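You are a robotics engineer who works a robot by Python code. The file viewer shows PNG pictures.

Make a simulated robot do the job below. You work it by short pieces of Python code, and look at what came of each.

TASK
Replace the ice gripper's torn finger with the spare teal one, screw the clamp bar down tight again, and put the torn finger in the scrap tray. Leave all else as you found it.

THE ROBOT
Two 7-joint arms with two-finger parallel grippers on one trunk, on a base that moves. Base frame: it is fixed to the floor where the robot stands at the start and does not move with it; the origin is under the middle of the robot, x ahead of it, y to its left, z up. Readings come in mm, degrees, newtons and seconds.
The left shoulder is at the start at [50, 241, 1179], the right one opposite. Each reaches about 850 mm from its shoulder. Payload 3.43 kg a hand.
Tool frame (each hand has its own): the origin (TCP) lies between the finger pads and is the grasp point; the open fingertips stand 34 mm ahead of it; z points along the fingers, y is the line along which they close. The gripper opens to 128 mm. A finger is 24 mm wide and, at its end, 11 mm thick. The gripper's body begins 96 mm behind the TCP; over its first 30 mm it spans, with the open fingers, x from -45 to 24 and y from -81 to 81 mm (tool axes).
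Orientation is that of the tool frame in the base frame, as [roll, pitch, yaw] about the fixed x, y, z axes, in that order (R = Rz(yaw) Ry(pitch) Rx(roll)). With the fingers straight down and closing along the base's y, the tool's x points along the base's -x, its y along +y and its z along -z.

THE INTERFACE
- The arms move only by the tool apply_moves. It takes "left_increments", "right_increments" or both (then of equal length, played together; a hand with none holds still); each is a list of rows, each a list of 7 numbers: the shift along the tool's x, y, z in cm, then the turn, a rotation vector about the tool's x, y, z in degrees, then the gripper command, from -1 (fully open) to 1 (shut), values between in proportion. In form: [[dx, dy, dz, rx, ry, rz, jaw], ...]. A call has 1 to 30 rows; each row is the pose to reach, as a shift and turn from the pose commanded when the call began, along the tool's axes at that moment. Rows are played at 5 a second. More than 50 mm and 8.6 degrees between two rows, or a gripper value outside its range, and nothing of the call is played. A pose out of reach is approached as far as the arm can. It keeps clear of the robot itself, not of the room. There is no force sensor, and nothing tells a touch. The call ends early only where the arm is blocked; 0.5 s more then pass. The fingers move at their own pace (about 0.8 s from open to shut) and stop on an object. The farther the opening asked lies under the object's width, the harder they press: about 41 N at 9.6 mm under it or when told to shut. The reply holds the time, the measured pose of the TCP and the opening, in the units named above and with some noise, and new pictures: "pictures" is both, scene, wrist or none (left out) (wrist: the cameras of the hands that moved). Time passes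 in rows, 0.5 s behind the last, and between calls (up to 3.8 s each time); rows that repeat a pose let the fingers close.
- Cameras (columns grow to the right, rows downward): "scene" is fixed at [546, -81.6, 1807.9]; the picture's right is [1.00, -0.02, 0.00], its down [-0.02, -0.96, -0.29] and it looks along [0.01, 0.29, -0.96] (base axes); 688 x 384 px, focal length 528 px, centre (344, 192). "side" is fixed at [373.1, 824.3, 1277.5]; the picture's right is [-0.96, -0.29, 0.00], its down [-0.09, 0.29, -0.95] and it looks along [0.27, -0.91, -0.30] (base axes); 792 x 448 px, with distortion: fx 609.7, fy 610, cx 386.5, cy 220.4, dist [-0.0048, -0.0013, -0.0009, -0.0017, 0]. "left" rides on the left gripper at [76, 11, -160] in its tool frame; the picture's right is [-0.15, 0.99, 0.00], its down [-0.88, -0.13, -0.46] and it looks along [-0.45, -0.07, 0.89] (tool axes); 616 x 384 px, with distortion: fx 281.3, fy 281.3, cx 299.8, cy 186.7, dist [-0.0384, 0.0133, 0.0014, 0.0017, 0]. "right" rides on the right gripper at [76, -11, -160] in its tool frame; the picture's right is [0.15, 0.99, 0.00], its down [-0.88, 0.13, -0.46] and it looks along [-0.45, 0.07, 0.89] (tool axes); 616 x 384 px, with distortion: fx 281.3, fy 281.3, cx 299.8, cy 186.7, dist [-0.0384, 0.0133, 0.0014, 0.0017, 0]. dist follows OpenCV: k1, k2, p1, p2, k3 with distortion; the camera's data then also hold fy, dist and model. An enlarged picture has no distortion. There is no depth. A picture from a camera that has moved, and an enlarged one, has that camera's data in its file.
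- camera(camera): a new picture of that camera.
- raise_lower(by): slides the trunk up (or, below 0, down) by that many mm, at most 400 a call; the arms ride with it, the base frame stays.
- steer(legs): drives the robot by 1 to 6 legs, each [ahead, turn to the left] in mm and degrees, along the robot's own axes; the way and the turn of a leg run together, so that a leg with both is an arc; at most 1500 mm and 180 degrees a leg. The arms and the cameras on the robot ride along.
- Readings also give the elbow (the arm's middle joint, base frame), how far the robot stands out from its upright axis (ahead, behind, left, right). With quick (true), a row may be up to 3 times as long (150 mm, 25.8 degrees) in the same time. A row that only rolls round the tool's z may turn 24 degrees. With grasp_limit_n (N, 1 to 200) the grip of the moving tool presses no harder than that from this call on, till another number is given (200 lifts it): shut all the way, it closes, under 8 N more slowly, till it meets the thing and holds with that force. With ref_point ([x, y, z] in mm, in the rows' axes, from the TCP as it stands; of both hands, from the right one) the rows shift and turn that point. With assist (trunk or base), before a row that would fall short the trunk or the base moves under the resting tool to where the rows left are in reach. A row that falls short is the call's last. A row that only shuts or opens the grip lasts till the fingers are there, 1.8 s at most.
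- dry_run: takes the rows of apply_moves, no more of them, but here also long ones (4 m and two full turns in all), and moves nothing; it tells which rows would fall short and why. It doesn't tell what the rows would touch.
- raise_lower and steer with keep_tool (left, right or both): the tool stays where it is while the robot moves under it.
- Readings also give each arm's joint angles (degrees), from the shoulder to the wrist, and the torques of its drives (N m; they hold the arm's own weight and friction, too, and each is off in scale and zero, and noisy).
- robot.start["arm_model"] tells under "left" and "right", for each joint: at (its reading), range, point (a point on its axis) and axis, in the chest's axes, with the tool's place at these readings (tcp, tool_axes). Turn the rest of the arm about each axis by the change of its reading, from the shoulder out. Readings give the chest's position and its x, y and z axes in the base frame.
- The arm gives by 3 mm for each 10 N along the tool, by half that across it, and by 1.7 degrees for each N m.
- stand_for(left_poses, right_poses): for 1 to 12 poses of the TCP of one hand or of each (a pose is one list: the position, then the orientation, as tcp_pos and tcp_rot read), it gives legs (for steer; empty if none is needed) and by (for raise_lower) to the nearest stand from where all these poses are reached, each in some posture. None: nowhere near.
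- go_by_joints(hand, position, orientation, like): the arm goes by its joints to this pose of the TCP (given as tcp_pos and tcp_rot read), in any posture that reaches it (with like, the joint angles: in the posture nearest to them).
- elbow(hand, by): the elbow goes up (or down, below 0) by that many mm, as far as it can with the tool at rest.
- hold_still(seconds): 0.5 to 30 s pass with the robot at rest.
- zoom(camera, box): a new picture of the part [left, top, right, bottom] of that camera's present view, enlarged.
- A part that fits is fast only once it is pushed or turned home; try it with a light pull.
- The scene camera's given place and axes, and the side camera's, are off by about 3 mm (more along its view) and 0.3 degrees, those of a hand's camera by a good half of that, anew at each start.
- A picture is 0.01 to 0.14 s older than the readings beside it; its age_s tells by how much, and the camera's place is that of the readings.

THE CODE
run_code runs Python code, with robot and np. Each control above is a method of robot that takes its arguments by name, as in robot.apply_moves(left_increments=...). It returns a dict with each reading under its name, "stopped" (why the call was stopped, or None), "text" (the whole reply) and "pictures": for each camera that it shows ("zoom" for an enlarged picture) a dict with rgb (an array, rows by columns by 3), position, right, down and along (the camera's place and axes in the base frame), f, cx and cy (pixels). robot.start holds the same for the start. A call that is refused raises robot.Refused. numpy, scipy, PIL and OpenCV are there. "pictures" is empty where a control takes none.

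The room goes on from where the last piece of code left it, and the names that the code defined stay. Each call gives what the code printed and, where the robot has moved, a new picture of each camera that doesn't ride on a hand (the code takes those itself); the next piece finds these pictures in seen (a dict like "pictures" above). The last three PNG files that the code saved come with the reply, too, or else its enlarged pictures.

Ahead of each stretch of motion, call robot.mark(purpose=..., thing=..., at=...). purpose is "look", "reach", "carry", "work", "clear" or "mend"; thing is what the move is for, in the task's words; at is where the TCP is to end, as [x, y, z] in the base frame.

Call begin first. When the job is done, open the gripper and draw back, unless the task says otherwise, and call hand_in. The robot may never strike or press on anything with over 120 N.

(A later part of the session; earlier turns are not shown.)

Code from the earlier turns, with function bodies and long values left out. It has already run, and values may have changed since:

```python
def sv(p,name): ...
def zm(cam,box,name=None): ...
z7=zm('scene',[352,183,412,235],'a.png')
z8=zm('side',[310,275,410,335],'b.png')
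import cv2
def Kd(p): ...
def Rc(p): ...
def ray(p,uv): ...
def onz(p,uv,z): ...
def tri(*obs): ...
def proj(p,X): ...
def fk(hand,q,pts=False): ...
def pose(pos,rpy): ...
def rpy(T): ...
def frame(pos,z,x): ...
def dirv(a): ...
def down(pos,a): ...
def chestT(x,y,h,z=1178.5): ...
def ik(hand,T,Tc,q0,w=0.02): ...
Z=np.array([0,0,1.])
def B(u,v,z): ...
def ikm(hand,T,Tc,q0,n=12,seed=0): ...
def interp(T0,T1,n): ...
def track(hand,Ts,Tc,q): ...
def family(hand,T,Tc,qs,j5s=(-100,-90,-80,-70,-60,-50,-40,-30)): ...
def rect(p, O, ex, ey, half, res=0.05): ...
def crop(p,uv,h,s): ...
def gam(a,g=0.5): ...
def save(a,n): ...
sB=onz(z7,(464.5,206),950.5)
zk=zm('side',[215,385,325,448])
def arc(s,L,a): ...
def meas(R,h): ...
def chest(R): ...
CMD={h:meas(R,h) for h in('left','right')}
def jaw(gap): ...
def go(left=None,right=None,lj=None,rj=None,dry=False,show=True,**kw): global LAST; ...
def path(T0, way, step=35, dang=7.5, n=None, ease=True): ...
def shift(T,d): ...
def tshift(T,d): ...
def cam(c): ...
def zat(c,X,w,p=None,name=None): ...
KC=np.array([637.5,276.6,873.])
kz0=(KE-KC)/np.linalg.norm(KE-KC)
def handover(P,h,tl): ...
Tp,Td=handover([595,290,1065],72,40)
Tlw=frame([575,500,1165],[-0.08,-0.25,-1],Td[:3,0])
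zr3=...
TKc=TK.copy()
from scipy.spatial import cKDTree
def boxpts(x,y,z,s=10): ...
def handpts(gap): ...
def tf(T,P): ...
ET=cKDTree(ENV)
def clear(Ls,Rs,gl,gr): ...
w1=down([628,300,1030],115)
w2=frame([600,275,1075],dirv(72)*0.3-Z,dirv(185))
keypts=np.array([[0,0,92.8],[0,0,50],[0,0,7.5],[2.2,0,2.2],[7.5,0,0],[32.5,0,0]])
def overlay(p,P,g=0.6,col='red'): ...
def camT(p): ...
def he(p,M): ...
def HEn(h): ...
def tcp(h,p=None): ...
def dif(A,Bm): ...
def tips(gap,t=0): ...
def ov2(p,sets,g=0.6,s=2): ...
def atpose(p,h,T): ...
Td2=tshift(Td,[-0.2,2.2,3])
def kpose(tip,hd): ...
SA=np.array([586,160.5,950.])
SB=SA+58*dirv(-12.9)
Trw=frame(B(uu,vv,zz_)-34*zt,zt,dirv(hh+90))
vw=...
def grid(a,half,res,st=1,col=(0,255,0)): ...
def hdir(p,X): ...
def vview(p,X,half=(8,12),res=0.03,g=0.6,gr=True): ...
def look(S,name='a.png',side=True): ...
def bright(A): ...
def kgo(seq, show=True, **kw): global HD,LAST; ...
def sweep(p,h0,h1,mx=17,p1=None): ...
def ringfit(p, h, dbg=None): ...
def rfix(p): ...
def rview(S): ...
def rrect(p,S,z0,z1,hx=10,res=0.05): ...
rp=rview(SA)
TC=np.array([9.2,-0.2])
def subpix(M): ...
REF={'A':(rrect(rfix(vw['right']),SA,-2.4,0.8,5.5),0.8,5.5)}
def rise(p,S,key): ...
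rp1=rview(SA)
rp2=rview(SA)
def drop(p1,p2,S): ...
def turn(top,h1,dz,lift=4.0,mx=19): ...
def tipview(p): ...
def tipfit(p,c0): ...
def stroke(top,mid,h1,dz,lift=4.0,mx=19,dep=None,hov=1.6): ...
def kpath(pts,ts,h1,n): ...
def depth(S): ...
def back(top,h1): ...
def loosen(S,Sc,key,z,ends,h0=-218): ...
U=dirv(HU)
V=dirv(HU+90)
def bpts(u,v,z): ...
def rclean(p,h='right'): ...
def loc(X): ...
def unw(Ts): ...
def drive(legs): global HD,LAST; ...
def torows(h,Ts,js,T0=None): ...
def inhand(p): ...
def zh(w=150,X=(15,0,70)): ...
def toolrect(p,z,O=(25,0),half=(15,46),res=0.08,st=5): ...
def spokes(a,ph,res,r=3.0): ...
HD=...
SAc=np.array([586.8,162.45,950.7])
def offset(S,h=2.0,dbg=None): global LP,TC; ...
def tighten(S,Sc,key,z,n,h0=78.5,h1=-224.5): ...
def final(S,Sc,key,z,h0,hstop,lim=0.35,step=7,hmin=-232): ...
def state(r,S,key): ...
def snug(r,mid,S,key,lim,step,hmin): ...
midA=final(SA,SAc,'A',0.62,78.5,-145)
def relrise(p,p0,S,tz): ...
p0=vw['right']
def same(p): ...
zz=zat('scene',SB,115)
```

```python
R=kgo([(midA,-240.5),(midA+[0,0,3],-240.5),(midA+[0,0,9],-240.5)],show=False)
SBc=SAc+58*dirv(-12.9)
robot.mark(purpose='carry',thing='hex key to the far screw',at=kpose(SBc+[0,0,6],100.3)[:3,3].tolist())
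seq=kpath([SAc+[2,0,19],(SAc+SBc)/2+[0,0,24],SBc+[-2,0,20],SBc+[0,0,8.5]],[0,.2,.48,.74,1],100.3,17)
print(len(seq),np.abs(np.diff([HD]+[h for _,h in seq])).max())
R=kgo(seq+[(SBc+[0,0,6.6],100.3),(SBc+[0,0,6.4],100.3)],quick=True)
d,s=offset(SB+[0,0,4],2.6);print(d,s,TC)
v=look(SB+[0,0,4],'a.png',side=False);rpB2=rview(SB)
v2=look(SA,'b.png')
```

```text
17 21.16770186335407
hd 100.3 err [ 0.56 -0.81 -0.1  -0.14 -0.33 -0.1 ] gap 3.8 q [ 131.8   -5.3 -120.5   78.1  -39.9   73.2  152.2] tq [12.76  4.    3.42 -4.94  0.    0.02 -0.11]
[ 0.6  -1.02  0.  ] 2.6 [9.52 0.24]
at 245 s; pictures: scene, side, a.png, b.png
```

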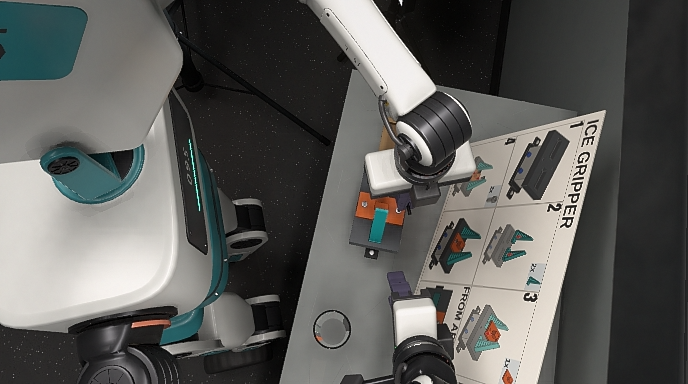

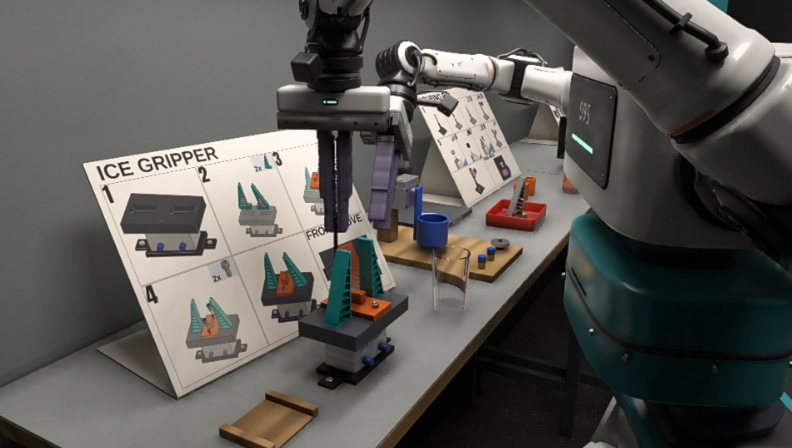

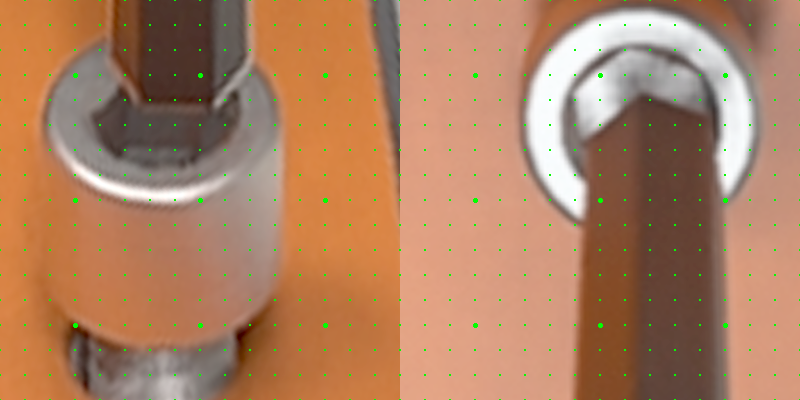

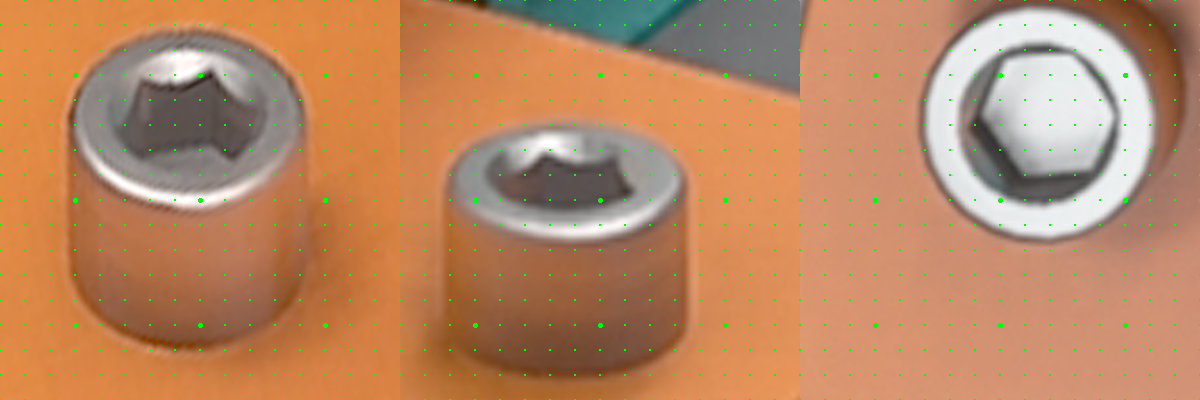

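```python
REF['B']=(rrect(rpB2,SB,4-1.8,4+1.3,6.5),1.3,6.5);print(rise(rpB2,SB,'B'))
robot.mark(purpose='work',thing='far screw: tighten',at=kpose(SBc-[0,0,3.7],-195)[:3,3].tolist())
SBc[2]-=0.3
top=SBc+[0,0,4]-0.8*d
DEP=4.1
R=kgo([(top+[0,0,1.3],HD),(top+[0,0,0.5],HD),(top+[0,0,-1.2],HD),(top+[0,0,-DEP],HD)])
dp=depth(SB+[0,0,4]);print(dp,rise(rview(SB),SB,'B'))
SBc[:2]-=0.5*d[:2]
if dp[0]>2.2 and np.abs(dp[1]).max()<0.6:
    R=turn(SBc+[0,0,4],-221.7,-0.89,mx=16);m=rise(rview(SB),SB,'B');print(m,R['left_joint angles']);zB=m[0]
v=look(SB+[0,0,2],'a.png',side=False)
```

```text
(4.0, 0.0, 1.0)
hd 100.3 err [ 0.24  0.47  0.6  -0.14 -0.33 -0.2 ] gap 3.8 q [ 131.5   -5.1 -120.8   79.1  -40.3   72.1  152.5] tq [12.26  3.54  3.42 -4.7   0.16  0.28 -0.07]
(3.27, array([-0.06,  0.  ])) (4.07, -0.03, 0.99)
(3.1, 0.14, 0.98) [103.7, 1.1, -84.5, 76.8, -77.6, 98.3, -156.0]
at 251 s; pictures: scene, side, a.png
```

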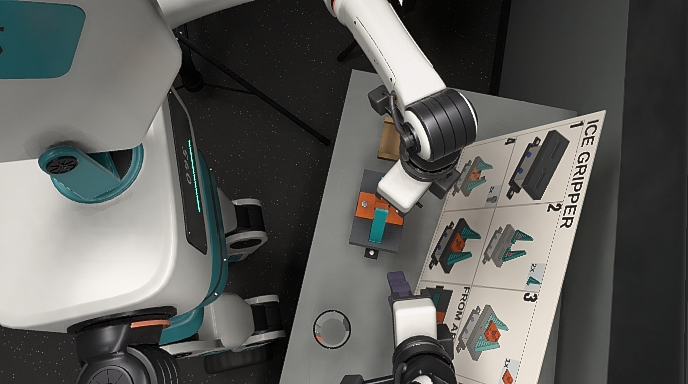

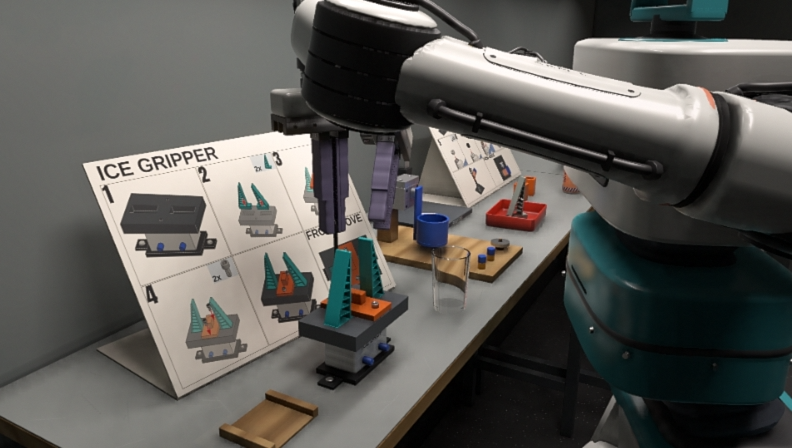

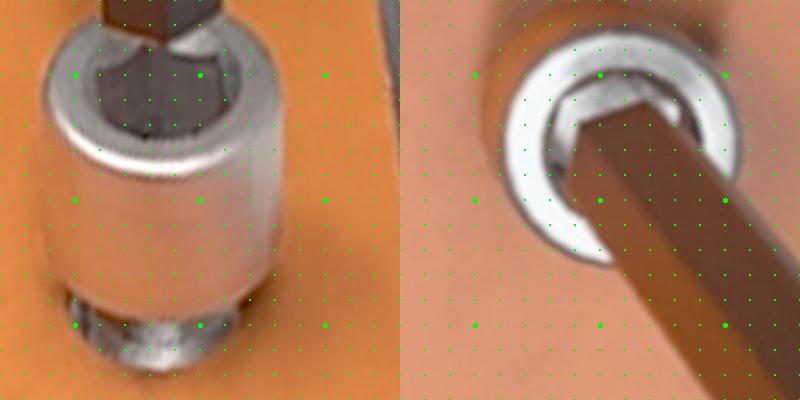

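```python
DEP=3.9
zB=tighten(SB,SBc,'B',3.1,3,81.3,-221.7)
v=look(SB,'a.png',side=False)
```

```text
offset [-0.05 -0.82] 2.53 TC [ 9.46 -0.  ] rise (2.32, -0.0, 0.97) step -0.78 gap 3.8 -155.8
offset [-0.42 -0.71] 2.55 TC [9.56 0.02] rise (1.62, -0.11, 0.95) step -0.7 gap 3.8 -155.7
offset [-0.45 -0.3 ] 2.5 TC [9.53 0.07] rise (0.58, 0.09, 0.91) step -1.04 gap 3.8 -155.9
at 277 s; pictures: scene, side, a.png
```

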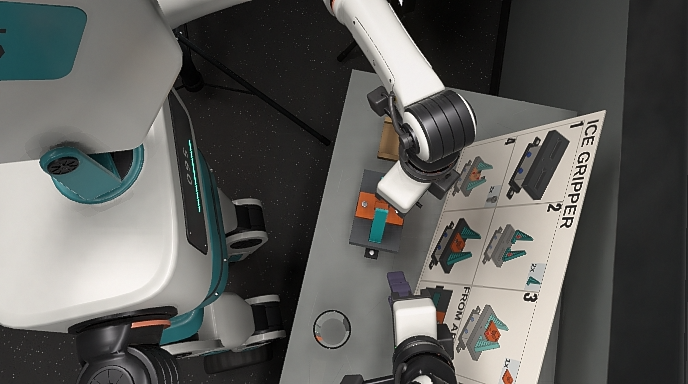

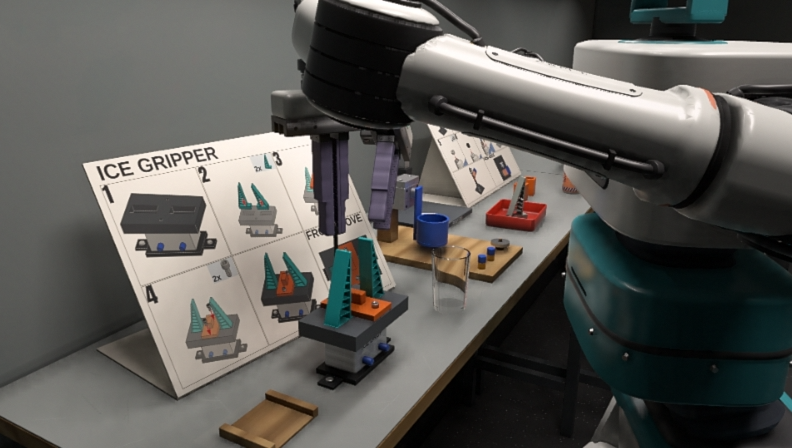

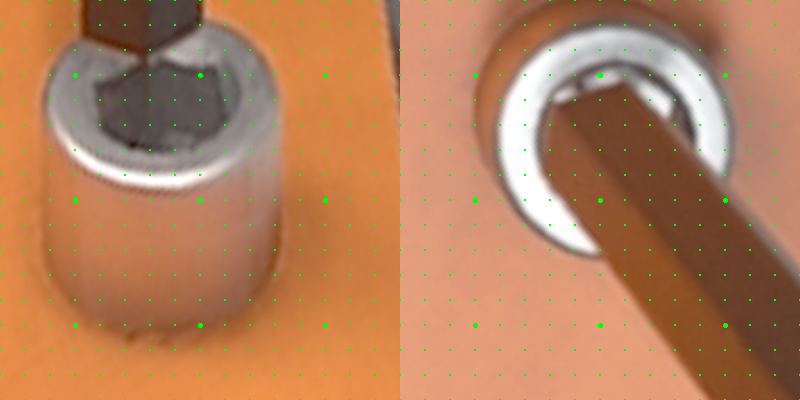

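```python
top=SBc+[0,0,0.6];back(top,81.3)
d,s=offset(SB+[0,0,.6],1.9);print('offset',d,s,TC)
if s>2.3 and np.linalg.norm(d)<1.5:
    t1=top-0.7*d;midB=SBc-0.3*d+[0,0,-DEP-0.1]
    seq=[(t1+[0,0,z],81.3) for z in(0.7,-1.2,-DEP,-DEP)]
    hs=[72,54,35,16,-3,-22,-41,-60,-79,-98,-116,-133,-148,-161,-172,-182,-190,-197,-203,-208,-212]
    seq+=[(midB+[0,0,0.6*max(0,(h+144)/225)],float(h)) for h in hs]
    r=kgo(seq,quick=True,show=False);state(r,SB,'B');print(r['left_joint angles'])
v=look(SB,'a.png',side=False)
```

```text
offset [-0.24  0.77  0.  ] 2.43 [ 9.71 -0.38]
hd -212.0 tq7 -0.33 tq56 [-0.07, 0.27] roll err 0.1 gap 3.8 rise (0.19, 0.04, 0.9)
[103.8, 1.4, -86.0, 77.5, -77.4, 97.0, -146.2]
at 286 s; pictures: scene, side, a.png
```

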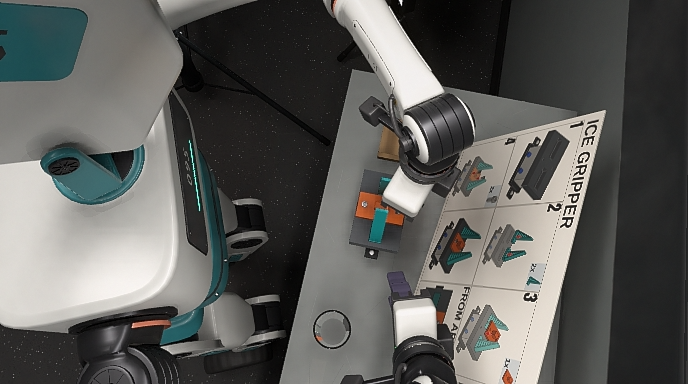

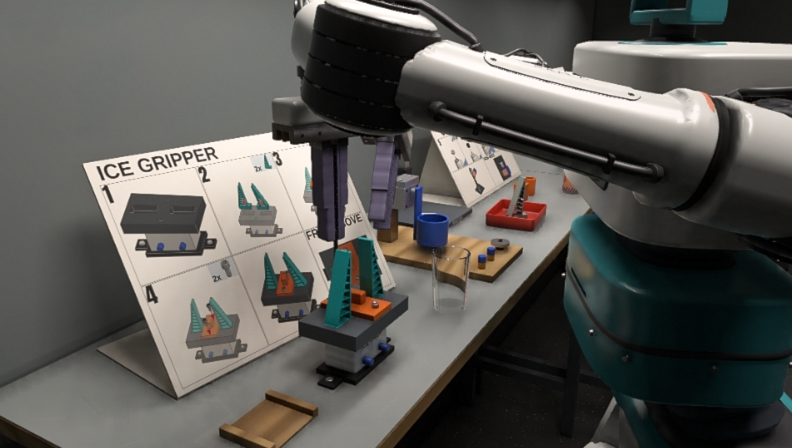

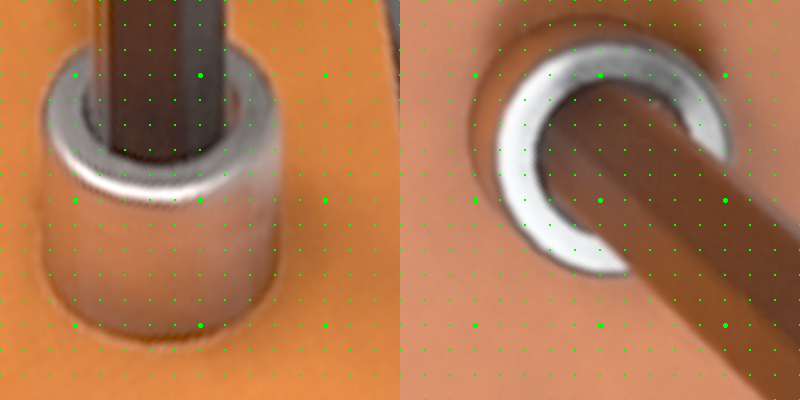

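```python
robot.mark(purpose='carry',thing='hex key back to its rest',at=Td2[:3,3].tolist())
R=kgo([(midB,-209.5),(midB+[0,0,3],-209.5),(midB+[0,0,12],-209.5)],show=False)
pl=path(CMD['left'],[kpose(B(34,4,1005),-180),kpose(B(25,60,1048),-120),frame([612,300,1140],[-0.08,-0.28,-1],dirv(-60)),Td2],dang=8.3,step=40,ease=False)
Tpp=tshift(Tp,[0,0,-32])
mid2=interp(Trw,Tp,10)
pr=path(CMD['right'],[shift(mid2[4],[0,0,62]),tshift(Tp,[0,0,-70]),Tpp],step=25)
pr=[CMD['right']]*(len(pl)+1-len(pr))+pr
print(len(pl),len(pr));print(clear(pl,pr,4,26))
kp=np.array([[8.5,0,z] for z in range(34,113,6)],float)
print([round(ET.query(tf(T,kp))[0].min()) for T in pl]);print([round(cKDTree(tf(pr[i],handpts(26))).query(tf(pl[min(i,len(pl)-1)],kp))[0].min()) for i in range(len(pr))])
r=go(left=pl[:30],right=pr[:30],dry=True)
```

```text
25 26
[[ 48.  59.  72.  81.  88.  96. 107. 120. 136. 150. 136. 124. 115. 112. 106.  97.  97.  92.  79.  69.  62.  57.  50.  42.  32.  22.]
 [ 32.  44.  54.  62.  70.  77.  84.  90.  96. 100. 102. 104. 105. 107. 108. 111. 113. 116. 118. 120. 122. 124. 125. 126. 126. 126.]
 [ 49.  49.  49.  49.  49.  49.  49.  49.  49.  49.  58.  53.  45.  44.  44.  43.  47.  53.  61.  62.  66.  71.  78.  81.  79.  77.]]
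[28, 28, 29, 28, 26, 22, 21, 22, 24, 28, 33, 36, 39, 43, 48, 53, 58, 64, 68, 70, 72, 73, 73, 72, 70]
[112, 112, 113, 114, 118, 124, 132, 141, 152, 162, 157, 150, 142, 134, 126, 117, 107, 96, 87, 78, 73, 67, 61, 53, 41, 27]
every row is in reach
at 287 s; pictures: scene, side
```

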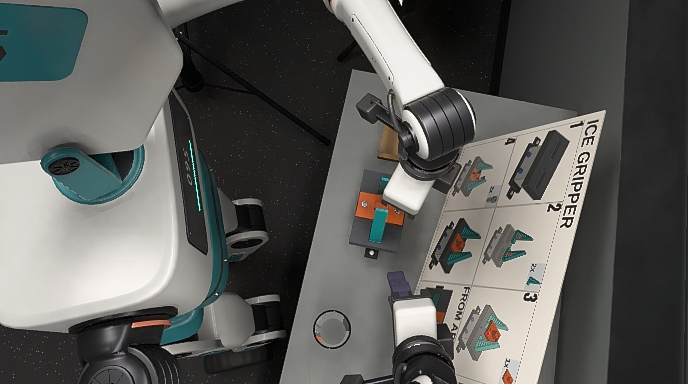

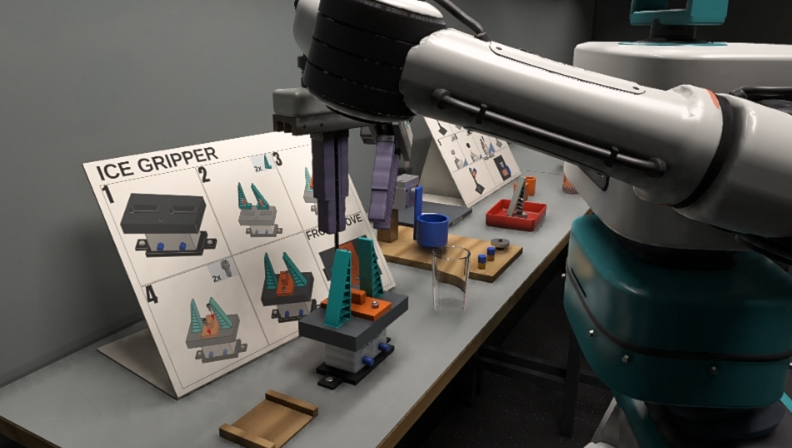

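```python
R=go(left=pl,right=pr,rj=jaw(26))
KL=frame([8.2,0,18.7],[0.3/92.8,0,1],[-1,0,0]);Kw=Td2@KL
c=Kw[:3,3]+Kw[:3,2]*50
hl=zat('left',c,150);hr=zat('right',c,170);hd=zat('side',c,170)
S=[(tf(Kw,keypts),'red'),(tf(Tpp,tips(26)),'yellow'),(tf(Td2,tips(4)),'lime')]
save(ov2(rclean(hl,'left'),S),'a.png');save(ov2(rclean(hr),S),'b.png');save(ov2(hd,S),'c.png')
print(np.linalg.inv(Tp)@Kw)
```

```text
left pos [ 600.1  329.5 1115.5] err [-0.44 -0.86 -0.71] rot err [-0.16 -0.16  0.1 ] gap 3.8 
   q [111.4  46.2 -99.6  88.7 -36.5  86.7  13.5] tq [14.24 -2.06  6.4  -1.6   0.77 -0.12 -0.11]
right pos [ 580.8  245.3 1104.4] err [ 0.   -0.99  0.83] rot err [ 0.05 -0.49 -0.14] gap 25.4 
   q [ 101.8   35.   -84.6  130.3 -108.8   54.1 -133.7] tq [11.06  1.11  7.08 -0.21 -0.69 -0.49  0.2 ]
[[  0.   -0.    1.  -46.3]
 [  1.    0.   -0.   -1. ]
 [ -0.    1.    0.   25.8]
 [  0.    0.    0.    1. ]]
at 293 s; pictures: scene, side, a.png, b.png, c.png
```

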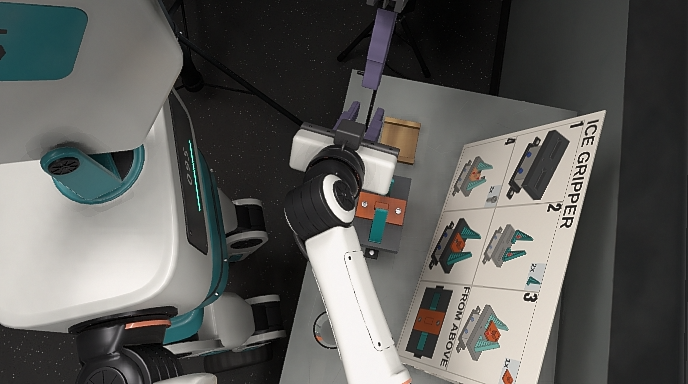

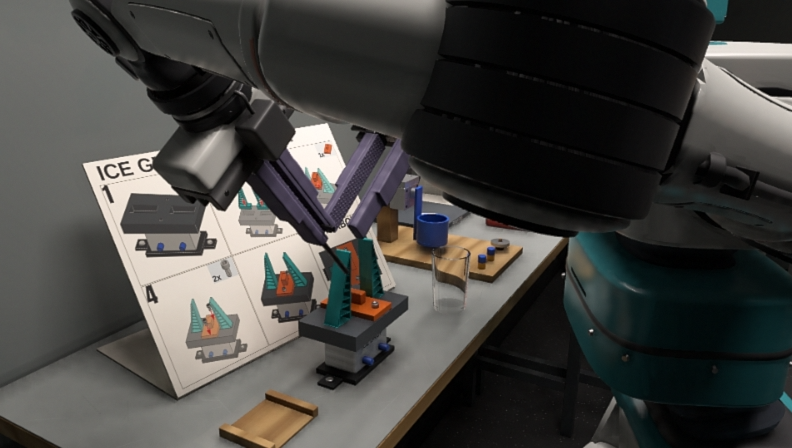

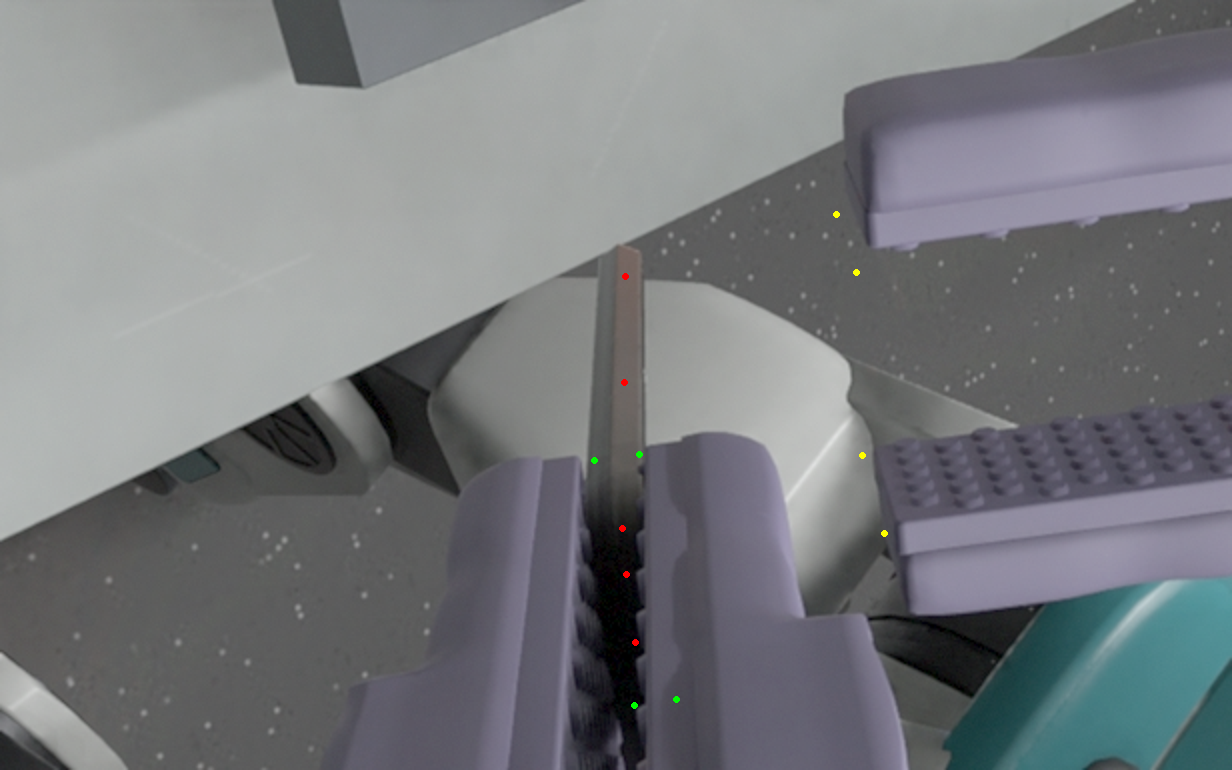

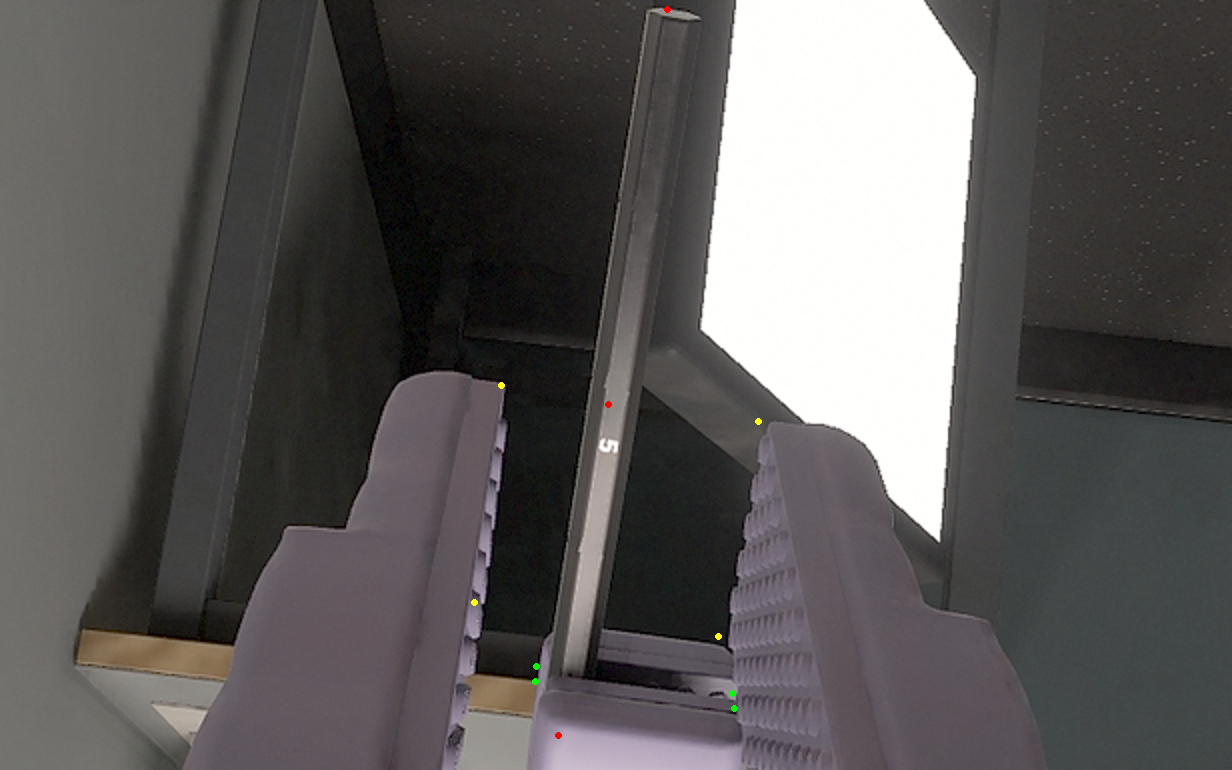

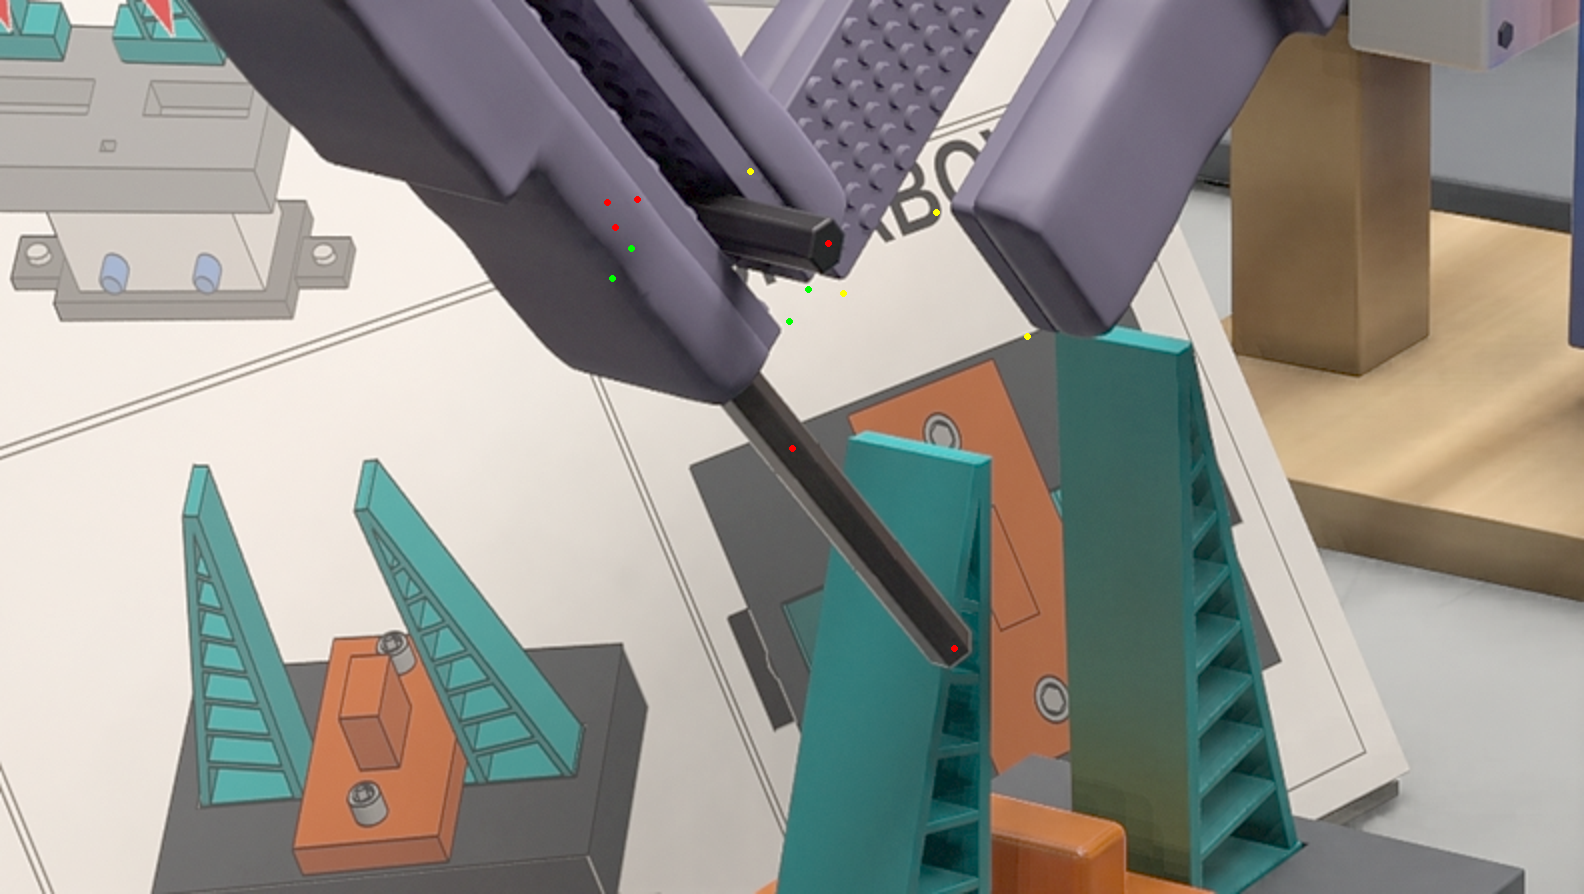

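```python
Tp2=tshift(Tp,[2.5,-1.0,0])
robot.mark(purpose='reach',thing='hex key (right hand takes it back)',at=Tp2[:3,3].tolist())
R=go(right=[tshift(Tp2,[0,0,-18]),tshift(Tp2,[0,0,-5]),Tp2,Tp2,Tp2],rj=[jaw(24),jaw(20),jaw(16),jaw(16),1],grasp_limit_n=200)
if 3.5<R['right_finger_gap']<6:
    robot.mark(purpose='clear',thing='hex key (left hand lets go)',at=Tlw[:3,3].tolist())
    T=CMD['left']
    R=go(left=[T,tshift(T,[0,0,-10]),tshift(T,[0,0,-36])],lj=jaw(24))
print(R['right_finger_gap'])
Kw=Td2@KL;S=[(tf(Kw,keypts),'red'),(tf(Tp2,tips(4.4)),'yellow')]
hd=zat('side',c,170);hs=zat('scene',c,115);save(ov2(hd,S,s=1),'a.png');save(ov2(hs,S,s=1),'b.png')
```

```text
right pos [ 589.5  267.8 1080.7] err [ 0.67  0.04 -0.38] rot err [-0.02 -0.4  -0.16] gap 4.6 
   q [  98.8   30.7  -87.   126.8 -114.4   53.2 -132.3] tq [11.41  0.13  7.48  0.33 -0.56 -0.63  0.19]
left pos [ 607.5  350.9 1143.2] err [-0.19 -1.47 -0.58] rot err [-0.19 -0.25 -0.  ] gap 24.3 
   q [113.   45.4 -98.3  82.8 -35.4  92.6  12.3] tq [13.67 -2.83  6.05 -1.19  0.75 -0.23 -0.01]
4.6
at 296 s; pictures: scene, side, a.png, b.png
```

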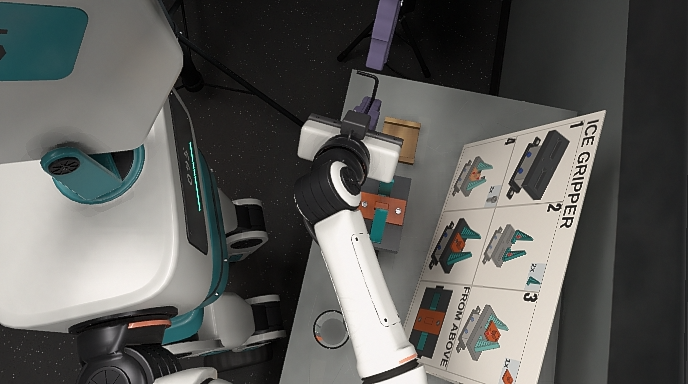

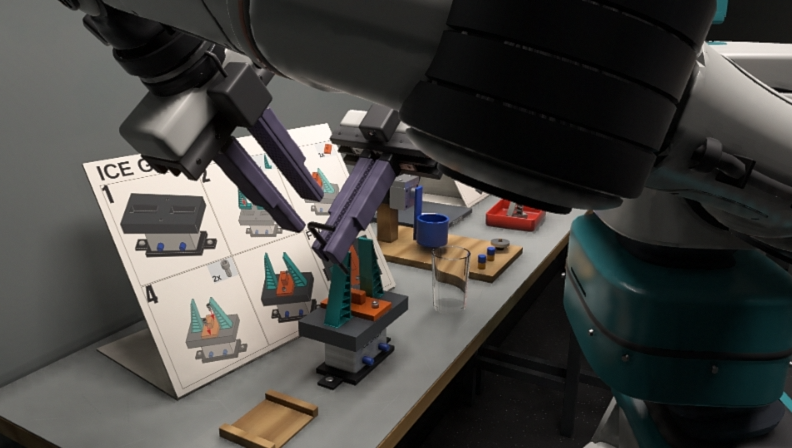

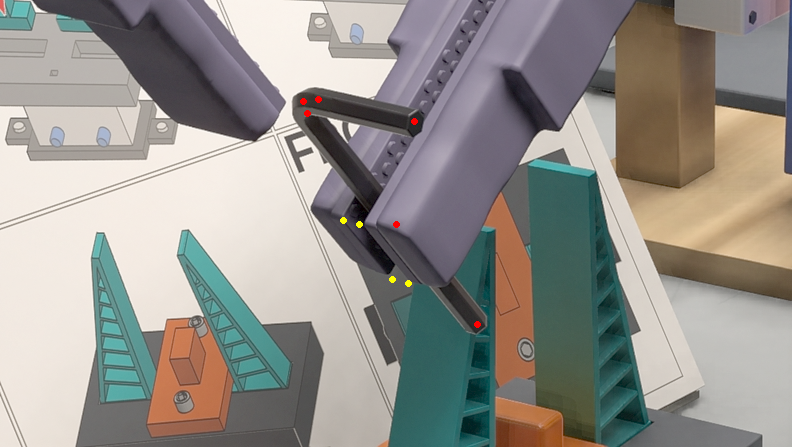

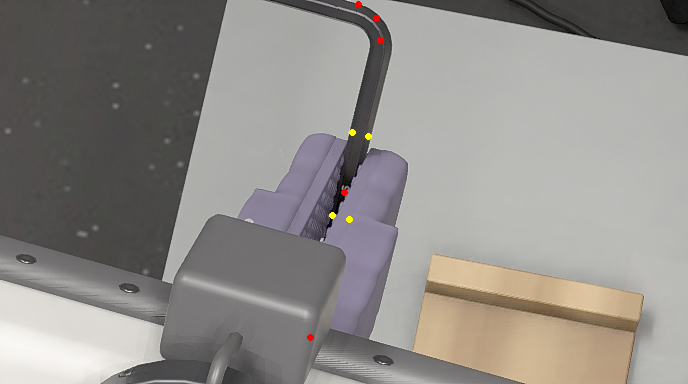

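```python
Tle=frame([570,535,1160],[-0.05,-0.15,-1],Td[:3,0])
pl=path(CMD['left'],[tshift(Td2,[0,0,-95]),Tle],step=25)
TK2=TKc.copy()
pr=path(CMD['right'],[w2,w1,shift(TK2,[0,0,50]),shift(TK2,[0,0,8])],dang=8.3,step=36,ease=False);print(len(pl),len(pr))
print(clear(pl,pr,24,5).min(1))
r=go(left=pl,right=pr[:30],dry=True)
if 'every row' in r['text'] and len(pr)<=30:
    robot.mark(purpose='carry',thing='hex key onto its rest',at=TK2[:3,3].tolist())
    R=go(left=pl,right=pr)
    hd=zat('side',KC+kz0*45,140);save(gam(hd['rgb'],.7),'a.png')
    hr=zat('right',KC+kz0*60,200);save(gam(hr['rgb'],.7),'b.png')
```

```text
9 24
[ 49. 176.  71.]
every row is in reach
left pos [ 569.9  535.9 1160.7] err [-0.1  0.9  0.7] rot err [ 0.03 -0.19 -0.09] gap 24.3 
   q [ 127.    57.5 -103.1   85.5  -62.   109.5    2.4] tq [10.95 -5.73  5.51 -1.96  0.21 -0.03 -0.09]
right pos [650.7 324.3 910.1] err [ 1.92 -1.12  0.6 ] rot err [ 0.09 -0.53 -0.2 ] gap 4.6 
   q [  93.3  -12.9 -102.6   57.9  -80.7   80.3    3.9] tq [15.02  1.64  6.19  0.31  0.    0.09  0.1 ]
at 301 s; pictures: scene, side, a.png, b.png
```

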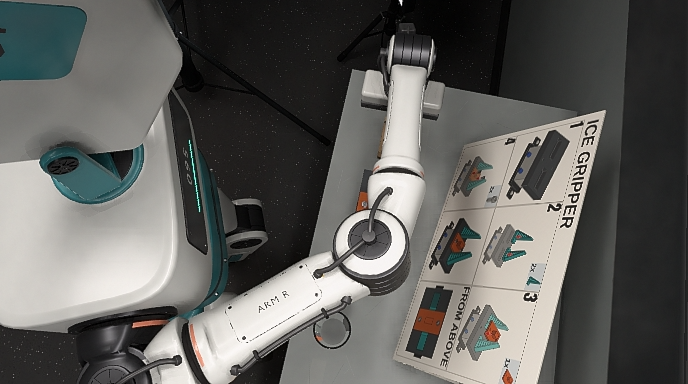

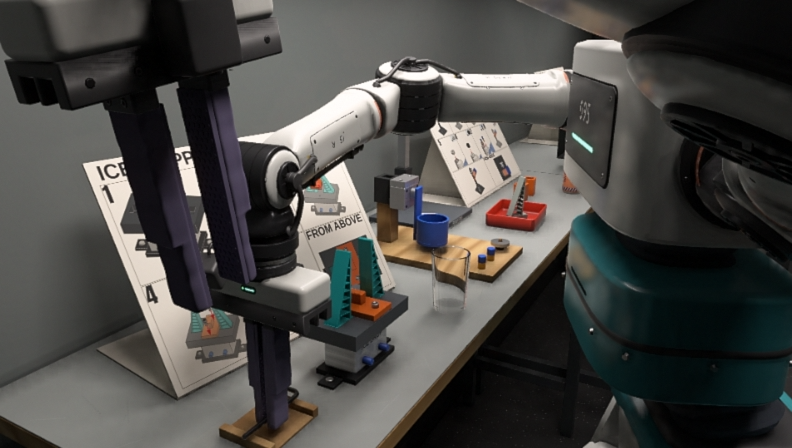

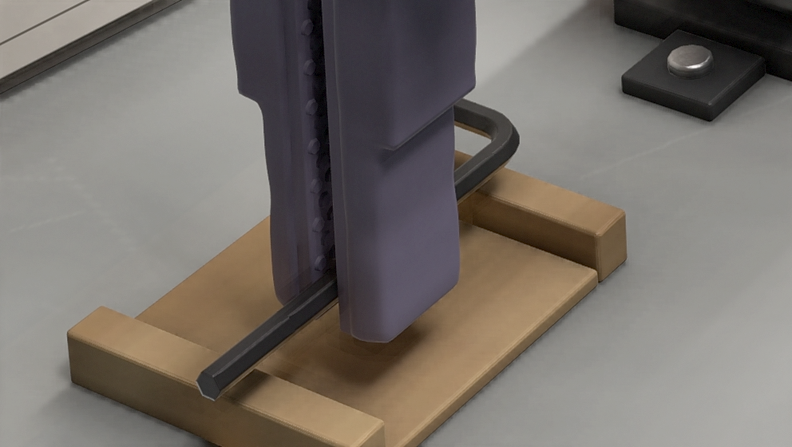

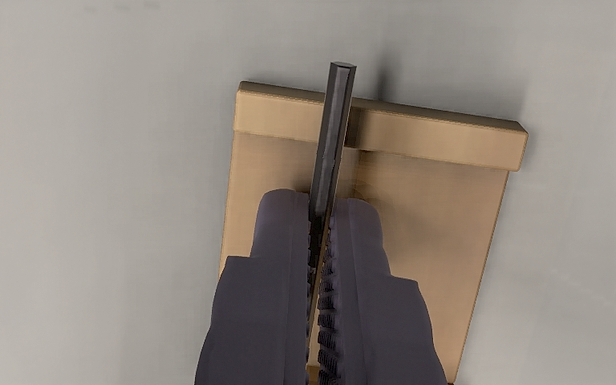

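```python
e_now=tri((hd,(207,386)),(rclean(hr),(343,64)));print(e_now)
print('start end at z873/875',onz(zk,(225,437),873),onz(zk,(225,437),875))
print('rest corners now',tri((hd,(67,333)),(rclean(hr),(528,131))),'start',tri((zk,(33,303)),(zr3,(573,65))))
print('5 at start',tri((zr3,(309.5,198.5)),(zk,(871/2,498/2))))
```

```text
(array([658.81, 369.22, 887.21]), [0.32, 0.32])
start end at z873/875 [659.82 365.59 873.  ] [658.4  367.86 875.  ]
rest corners now (array([700.3 , 349.37, 875.55]), [0.28, 0.28]) start (array([702.69, 346.9 , 873.38]), [0.24, 0.24])
5 at start (array([647.73, 323.84, 878.1 ]), [0.58, 0.58])
at 301 s; pictures: none, as the robot has not moved
```

```python
TK3=shift(TK2,-2.6*U-1.2*Z)
R=go(right=[shift(TK3,[0,0,5]),shift(TK3,[0,0,1.5]),TK3,TK3])
hd=zat('side',KC+kz0*45,140);save(gam(hd['rgb'],.7),'a.png')
```

```text
right pos [648.1 324.2 901. ] err [ 1.86 -1.8   0.7 ] rot err [ 0.09 -0.53 -0.1 ] gap 4.6 
   q [  92.5  -13.1 -103.2   58.2  -81.2   79.5    4.4] tq [14.27  1.46  6.06  0.3  -0.1  -0.03  0.12]
at 302 s; pictures: scene, side, a.png
```

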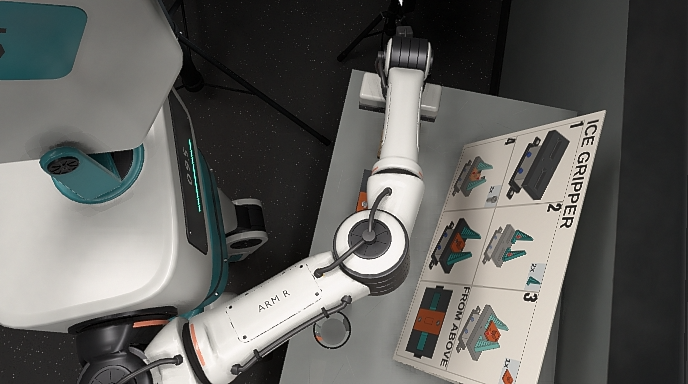

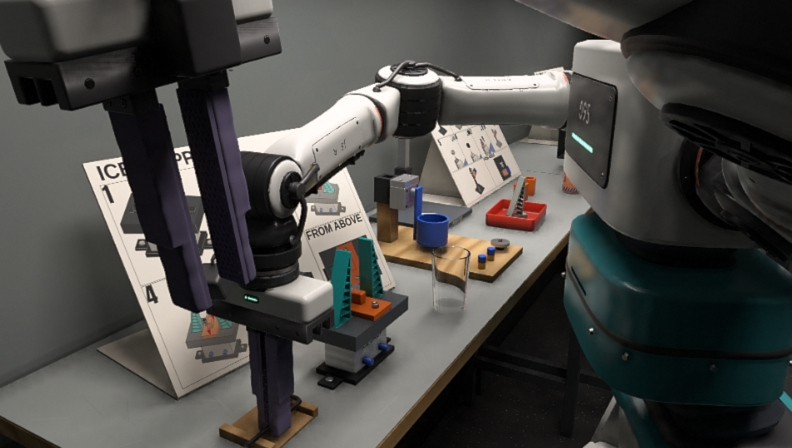

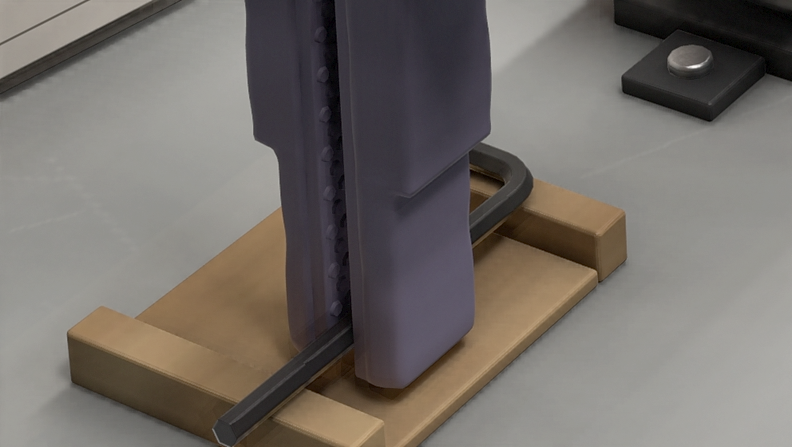

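```python
Tre=down([555,10,1110],100)
robot.mark(purpose='clear',thing='hex key',at=Tre[:3,3].tolist())
R=go(right=[TK3,shift(TK3,[0,0,10]),shift(TK3,[0,0,35])],rj=jaw(24),show=False)
pr=path(CMD['right'],[shift(TK3,[-8,-15,130]),down([615,240,1105],85),Tre],step=35)
print(clear([Tle],pr,128,128).min(1))
r=go(right=pr,dry=True)
if 'every row' in r['text']:
    n=len(pr)
    R=go(right=pr,left=[CMD['left']]*n,rj=np.interp(np.arange(n),[3,n-2],[jaw(24),-1]).tolist(),lj=np.interp(np.arange(n),[n-7,n-2],[jaw(24),-1]).tolist())
f1=zm('scene',[310,100,460,280],'a.png');f2=zm('side',[270,220,440,400],'b.png');f3=zm('side',[400,150,580,320],'c.png')
```

```text
[ 56. 290.  55.]
every row is in reach
left pos [ 569.9  536.1 1160.6] err [-0.1  1.1  0.6] rot err [-0.1  -0.25  0.01] gap 127.5 
   q [ 127.    57.5 -103.    85.3  -61.9  109.6    2.4] tq [11.33 -5.32  5.54 -1.61  0.2   0.   -0.06]
right pos [ 554.6    8.8 1109. ] err [-0.4 -1.2 -1. ] rot err [-0.19 -0.64  0.  ] gap 127.8 
   q [114.7  47.9 -81.3 125.  -61.  101.8  -6.9] tq [ 9.4  -1.28  5.37 -1.77  0.    0.12  0.2 ]
at 307 s; pictures: scene, side, a.png, b.png, c.png
```

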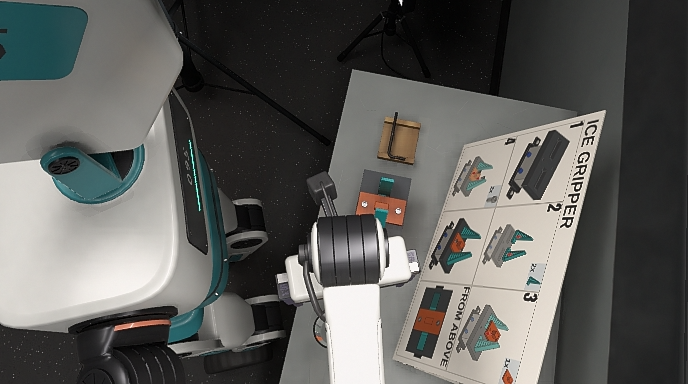

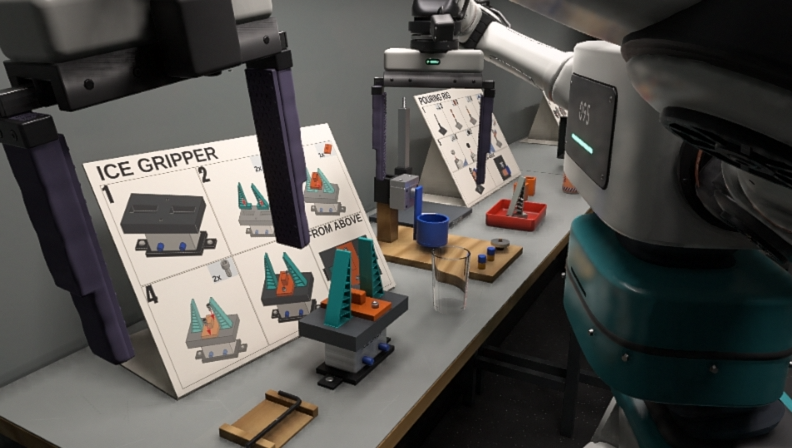

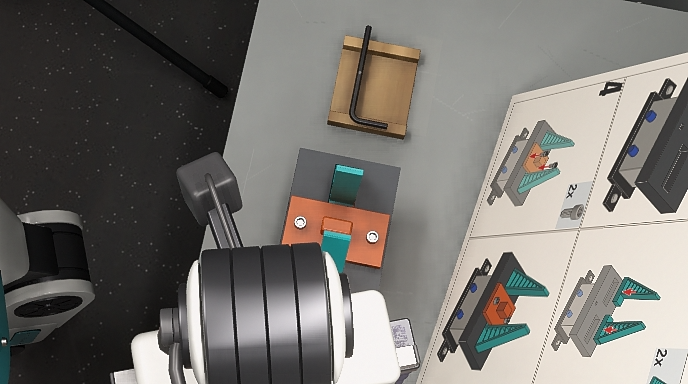

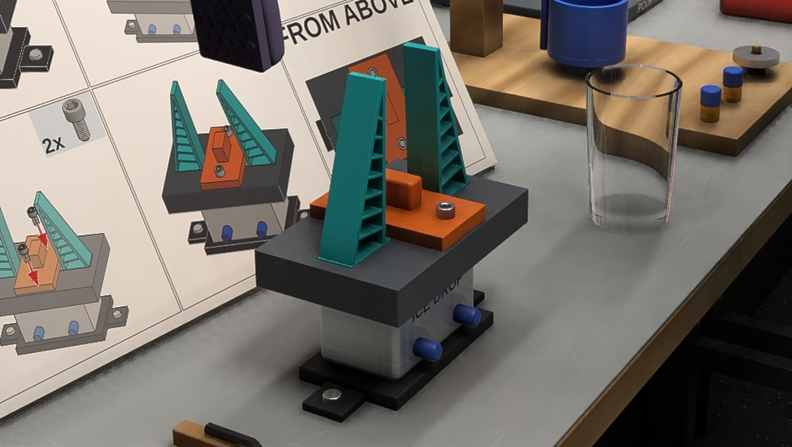

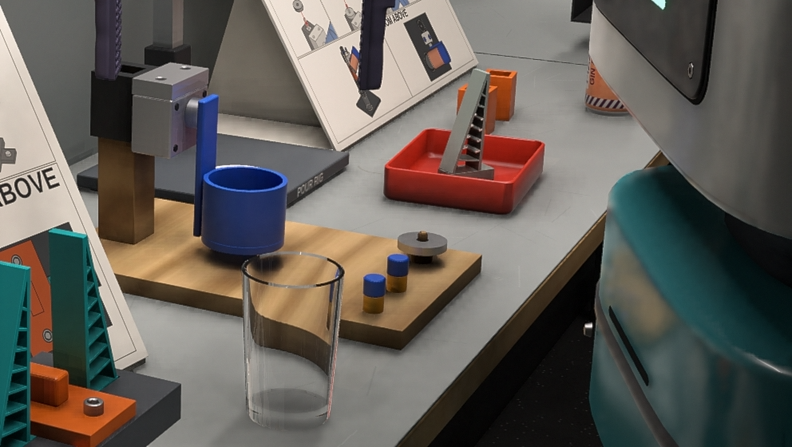

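```python
e7=zm('scene',[352,183,412,235]);e8=zm('side',[310,275,410,335])
save(np.vstack([z7['rgb'],e7['rgb']]),'a.png');save(np.vstack([z8['rgb'],e8['rgb']]),'b.png')
```

```text
at 307 s; pictures: a.png, b.png
```

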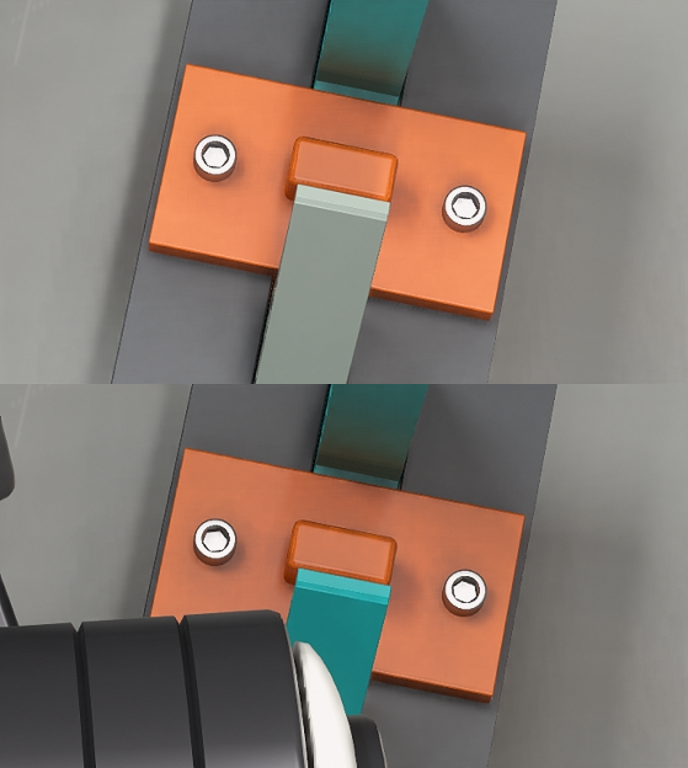

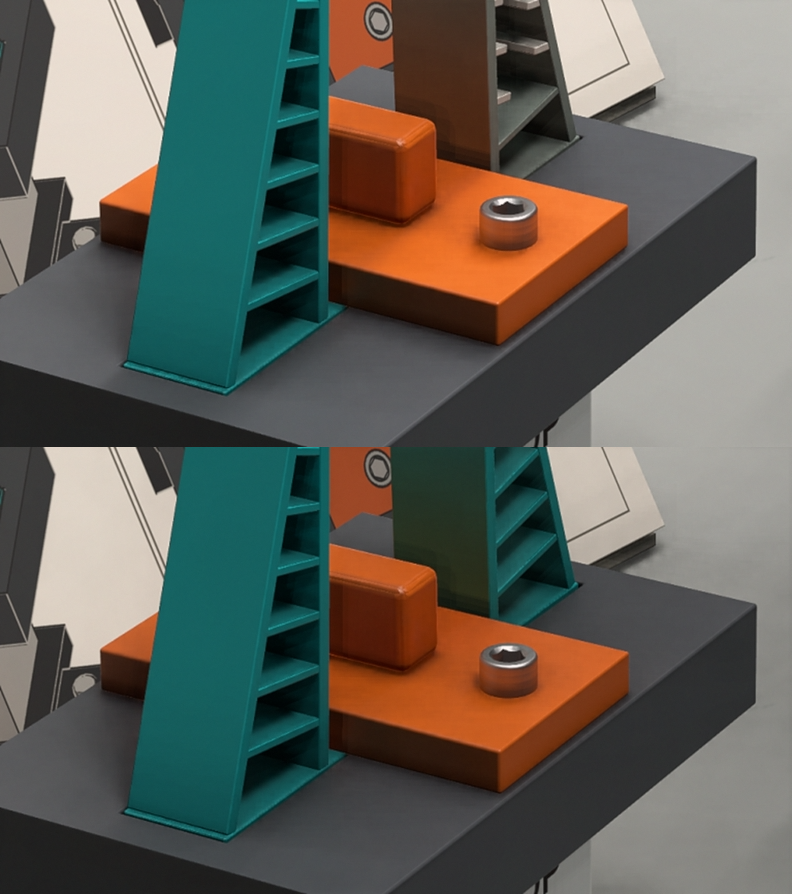

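Request:
hand_in()

```text
Handed in.
```

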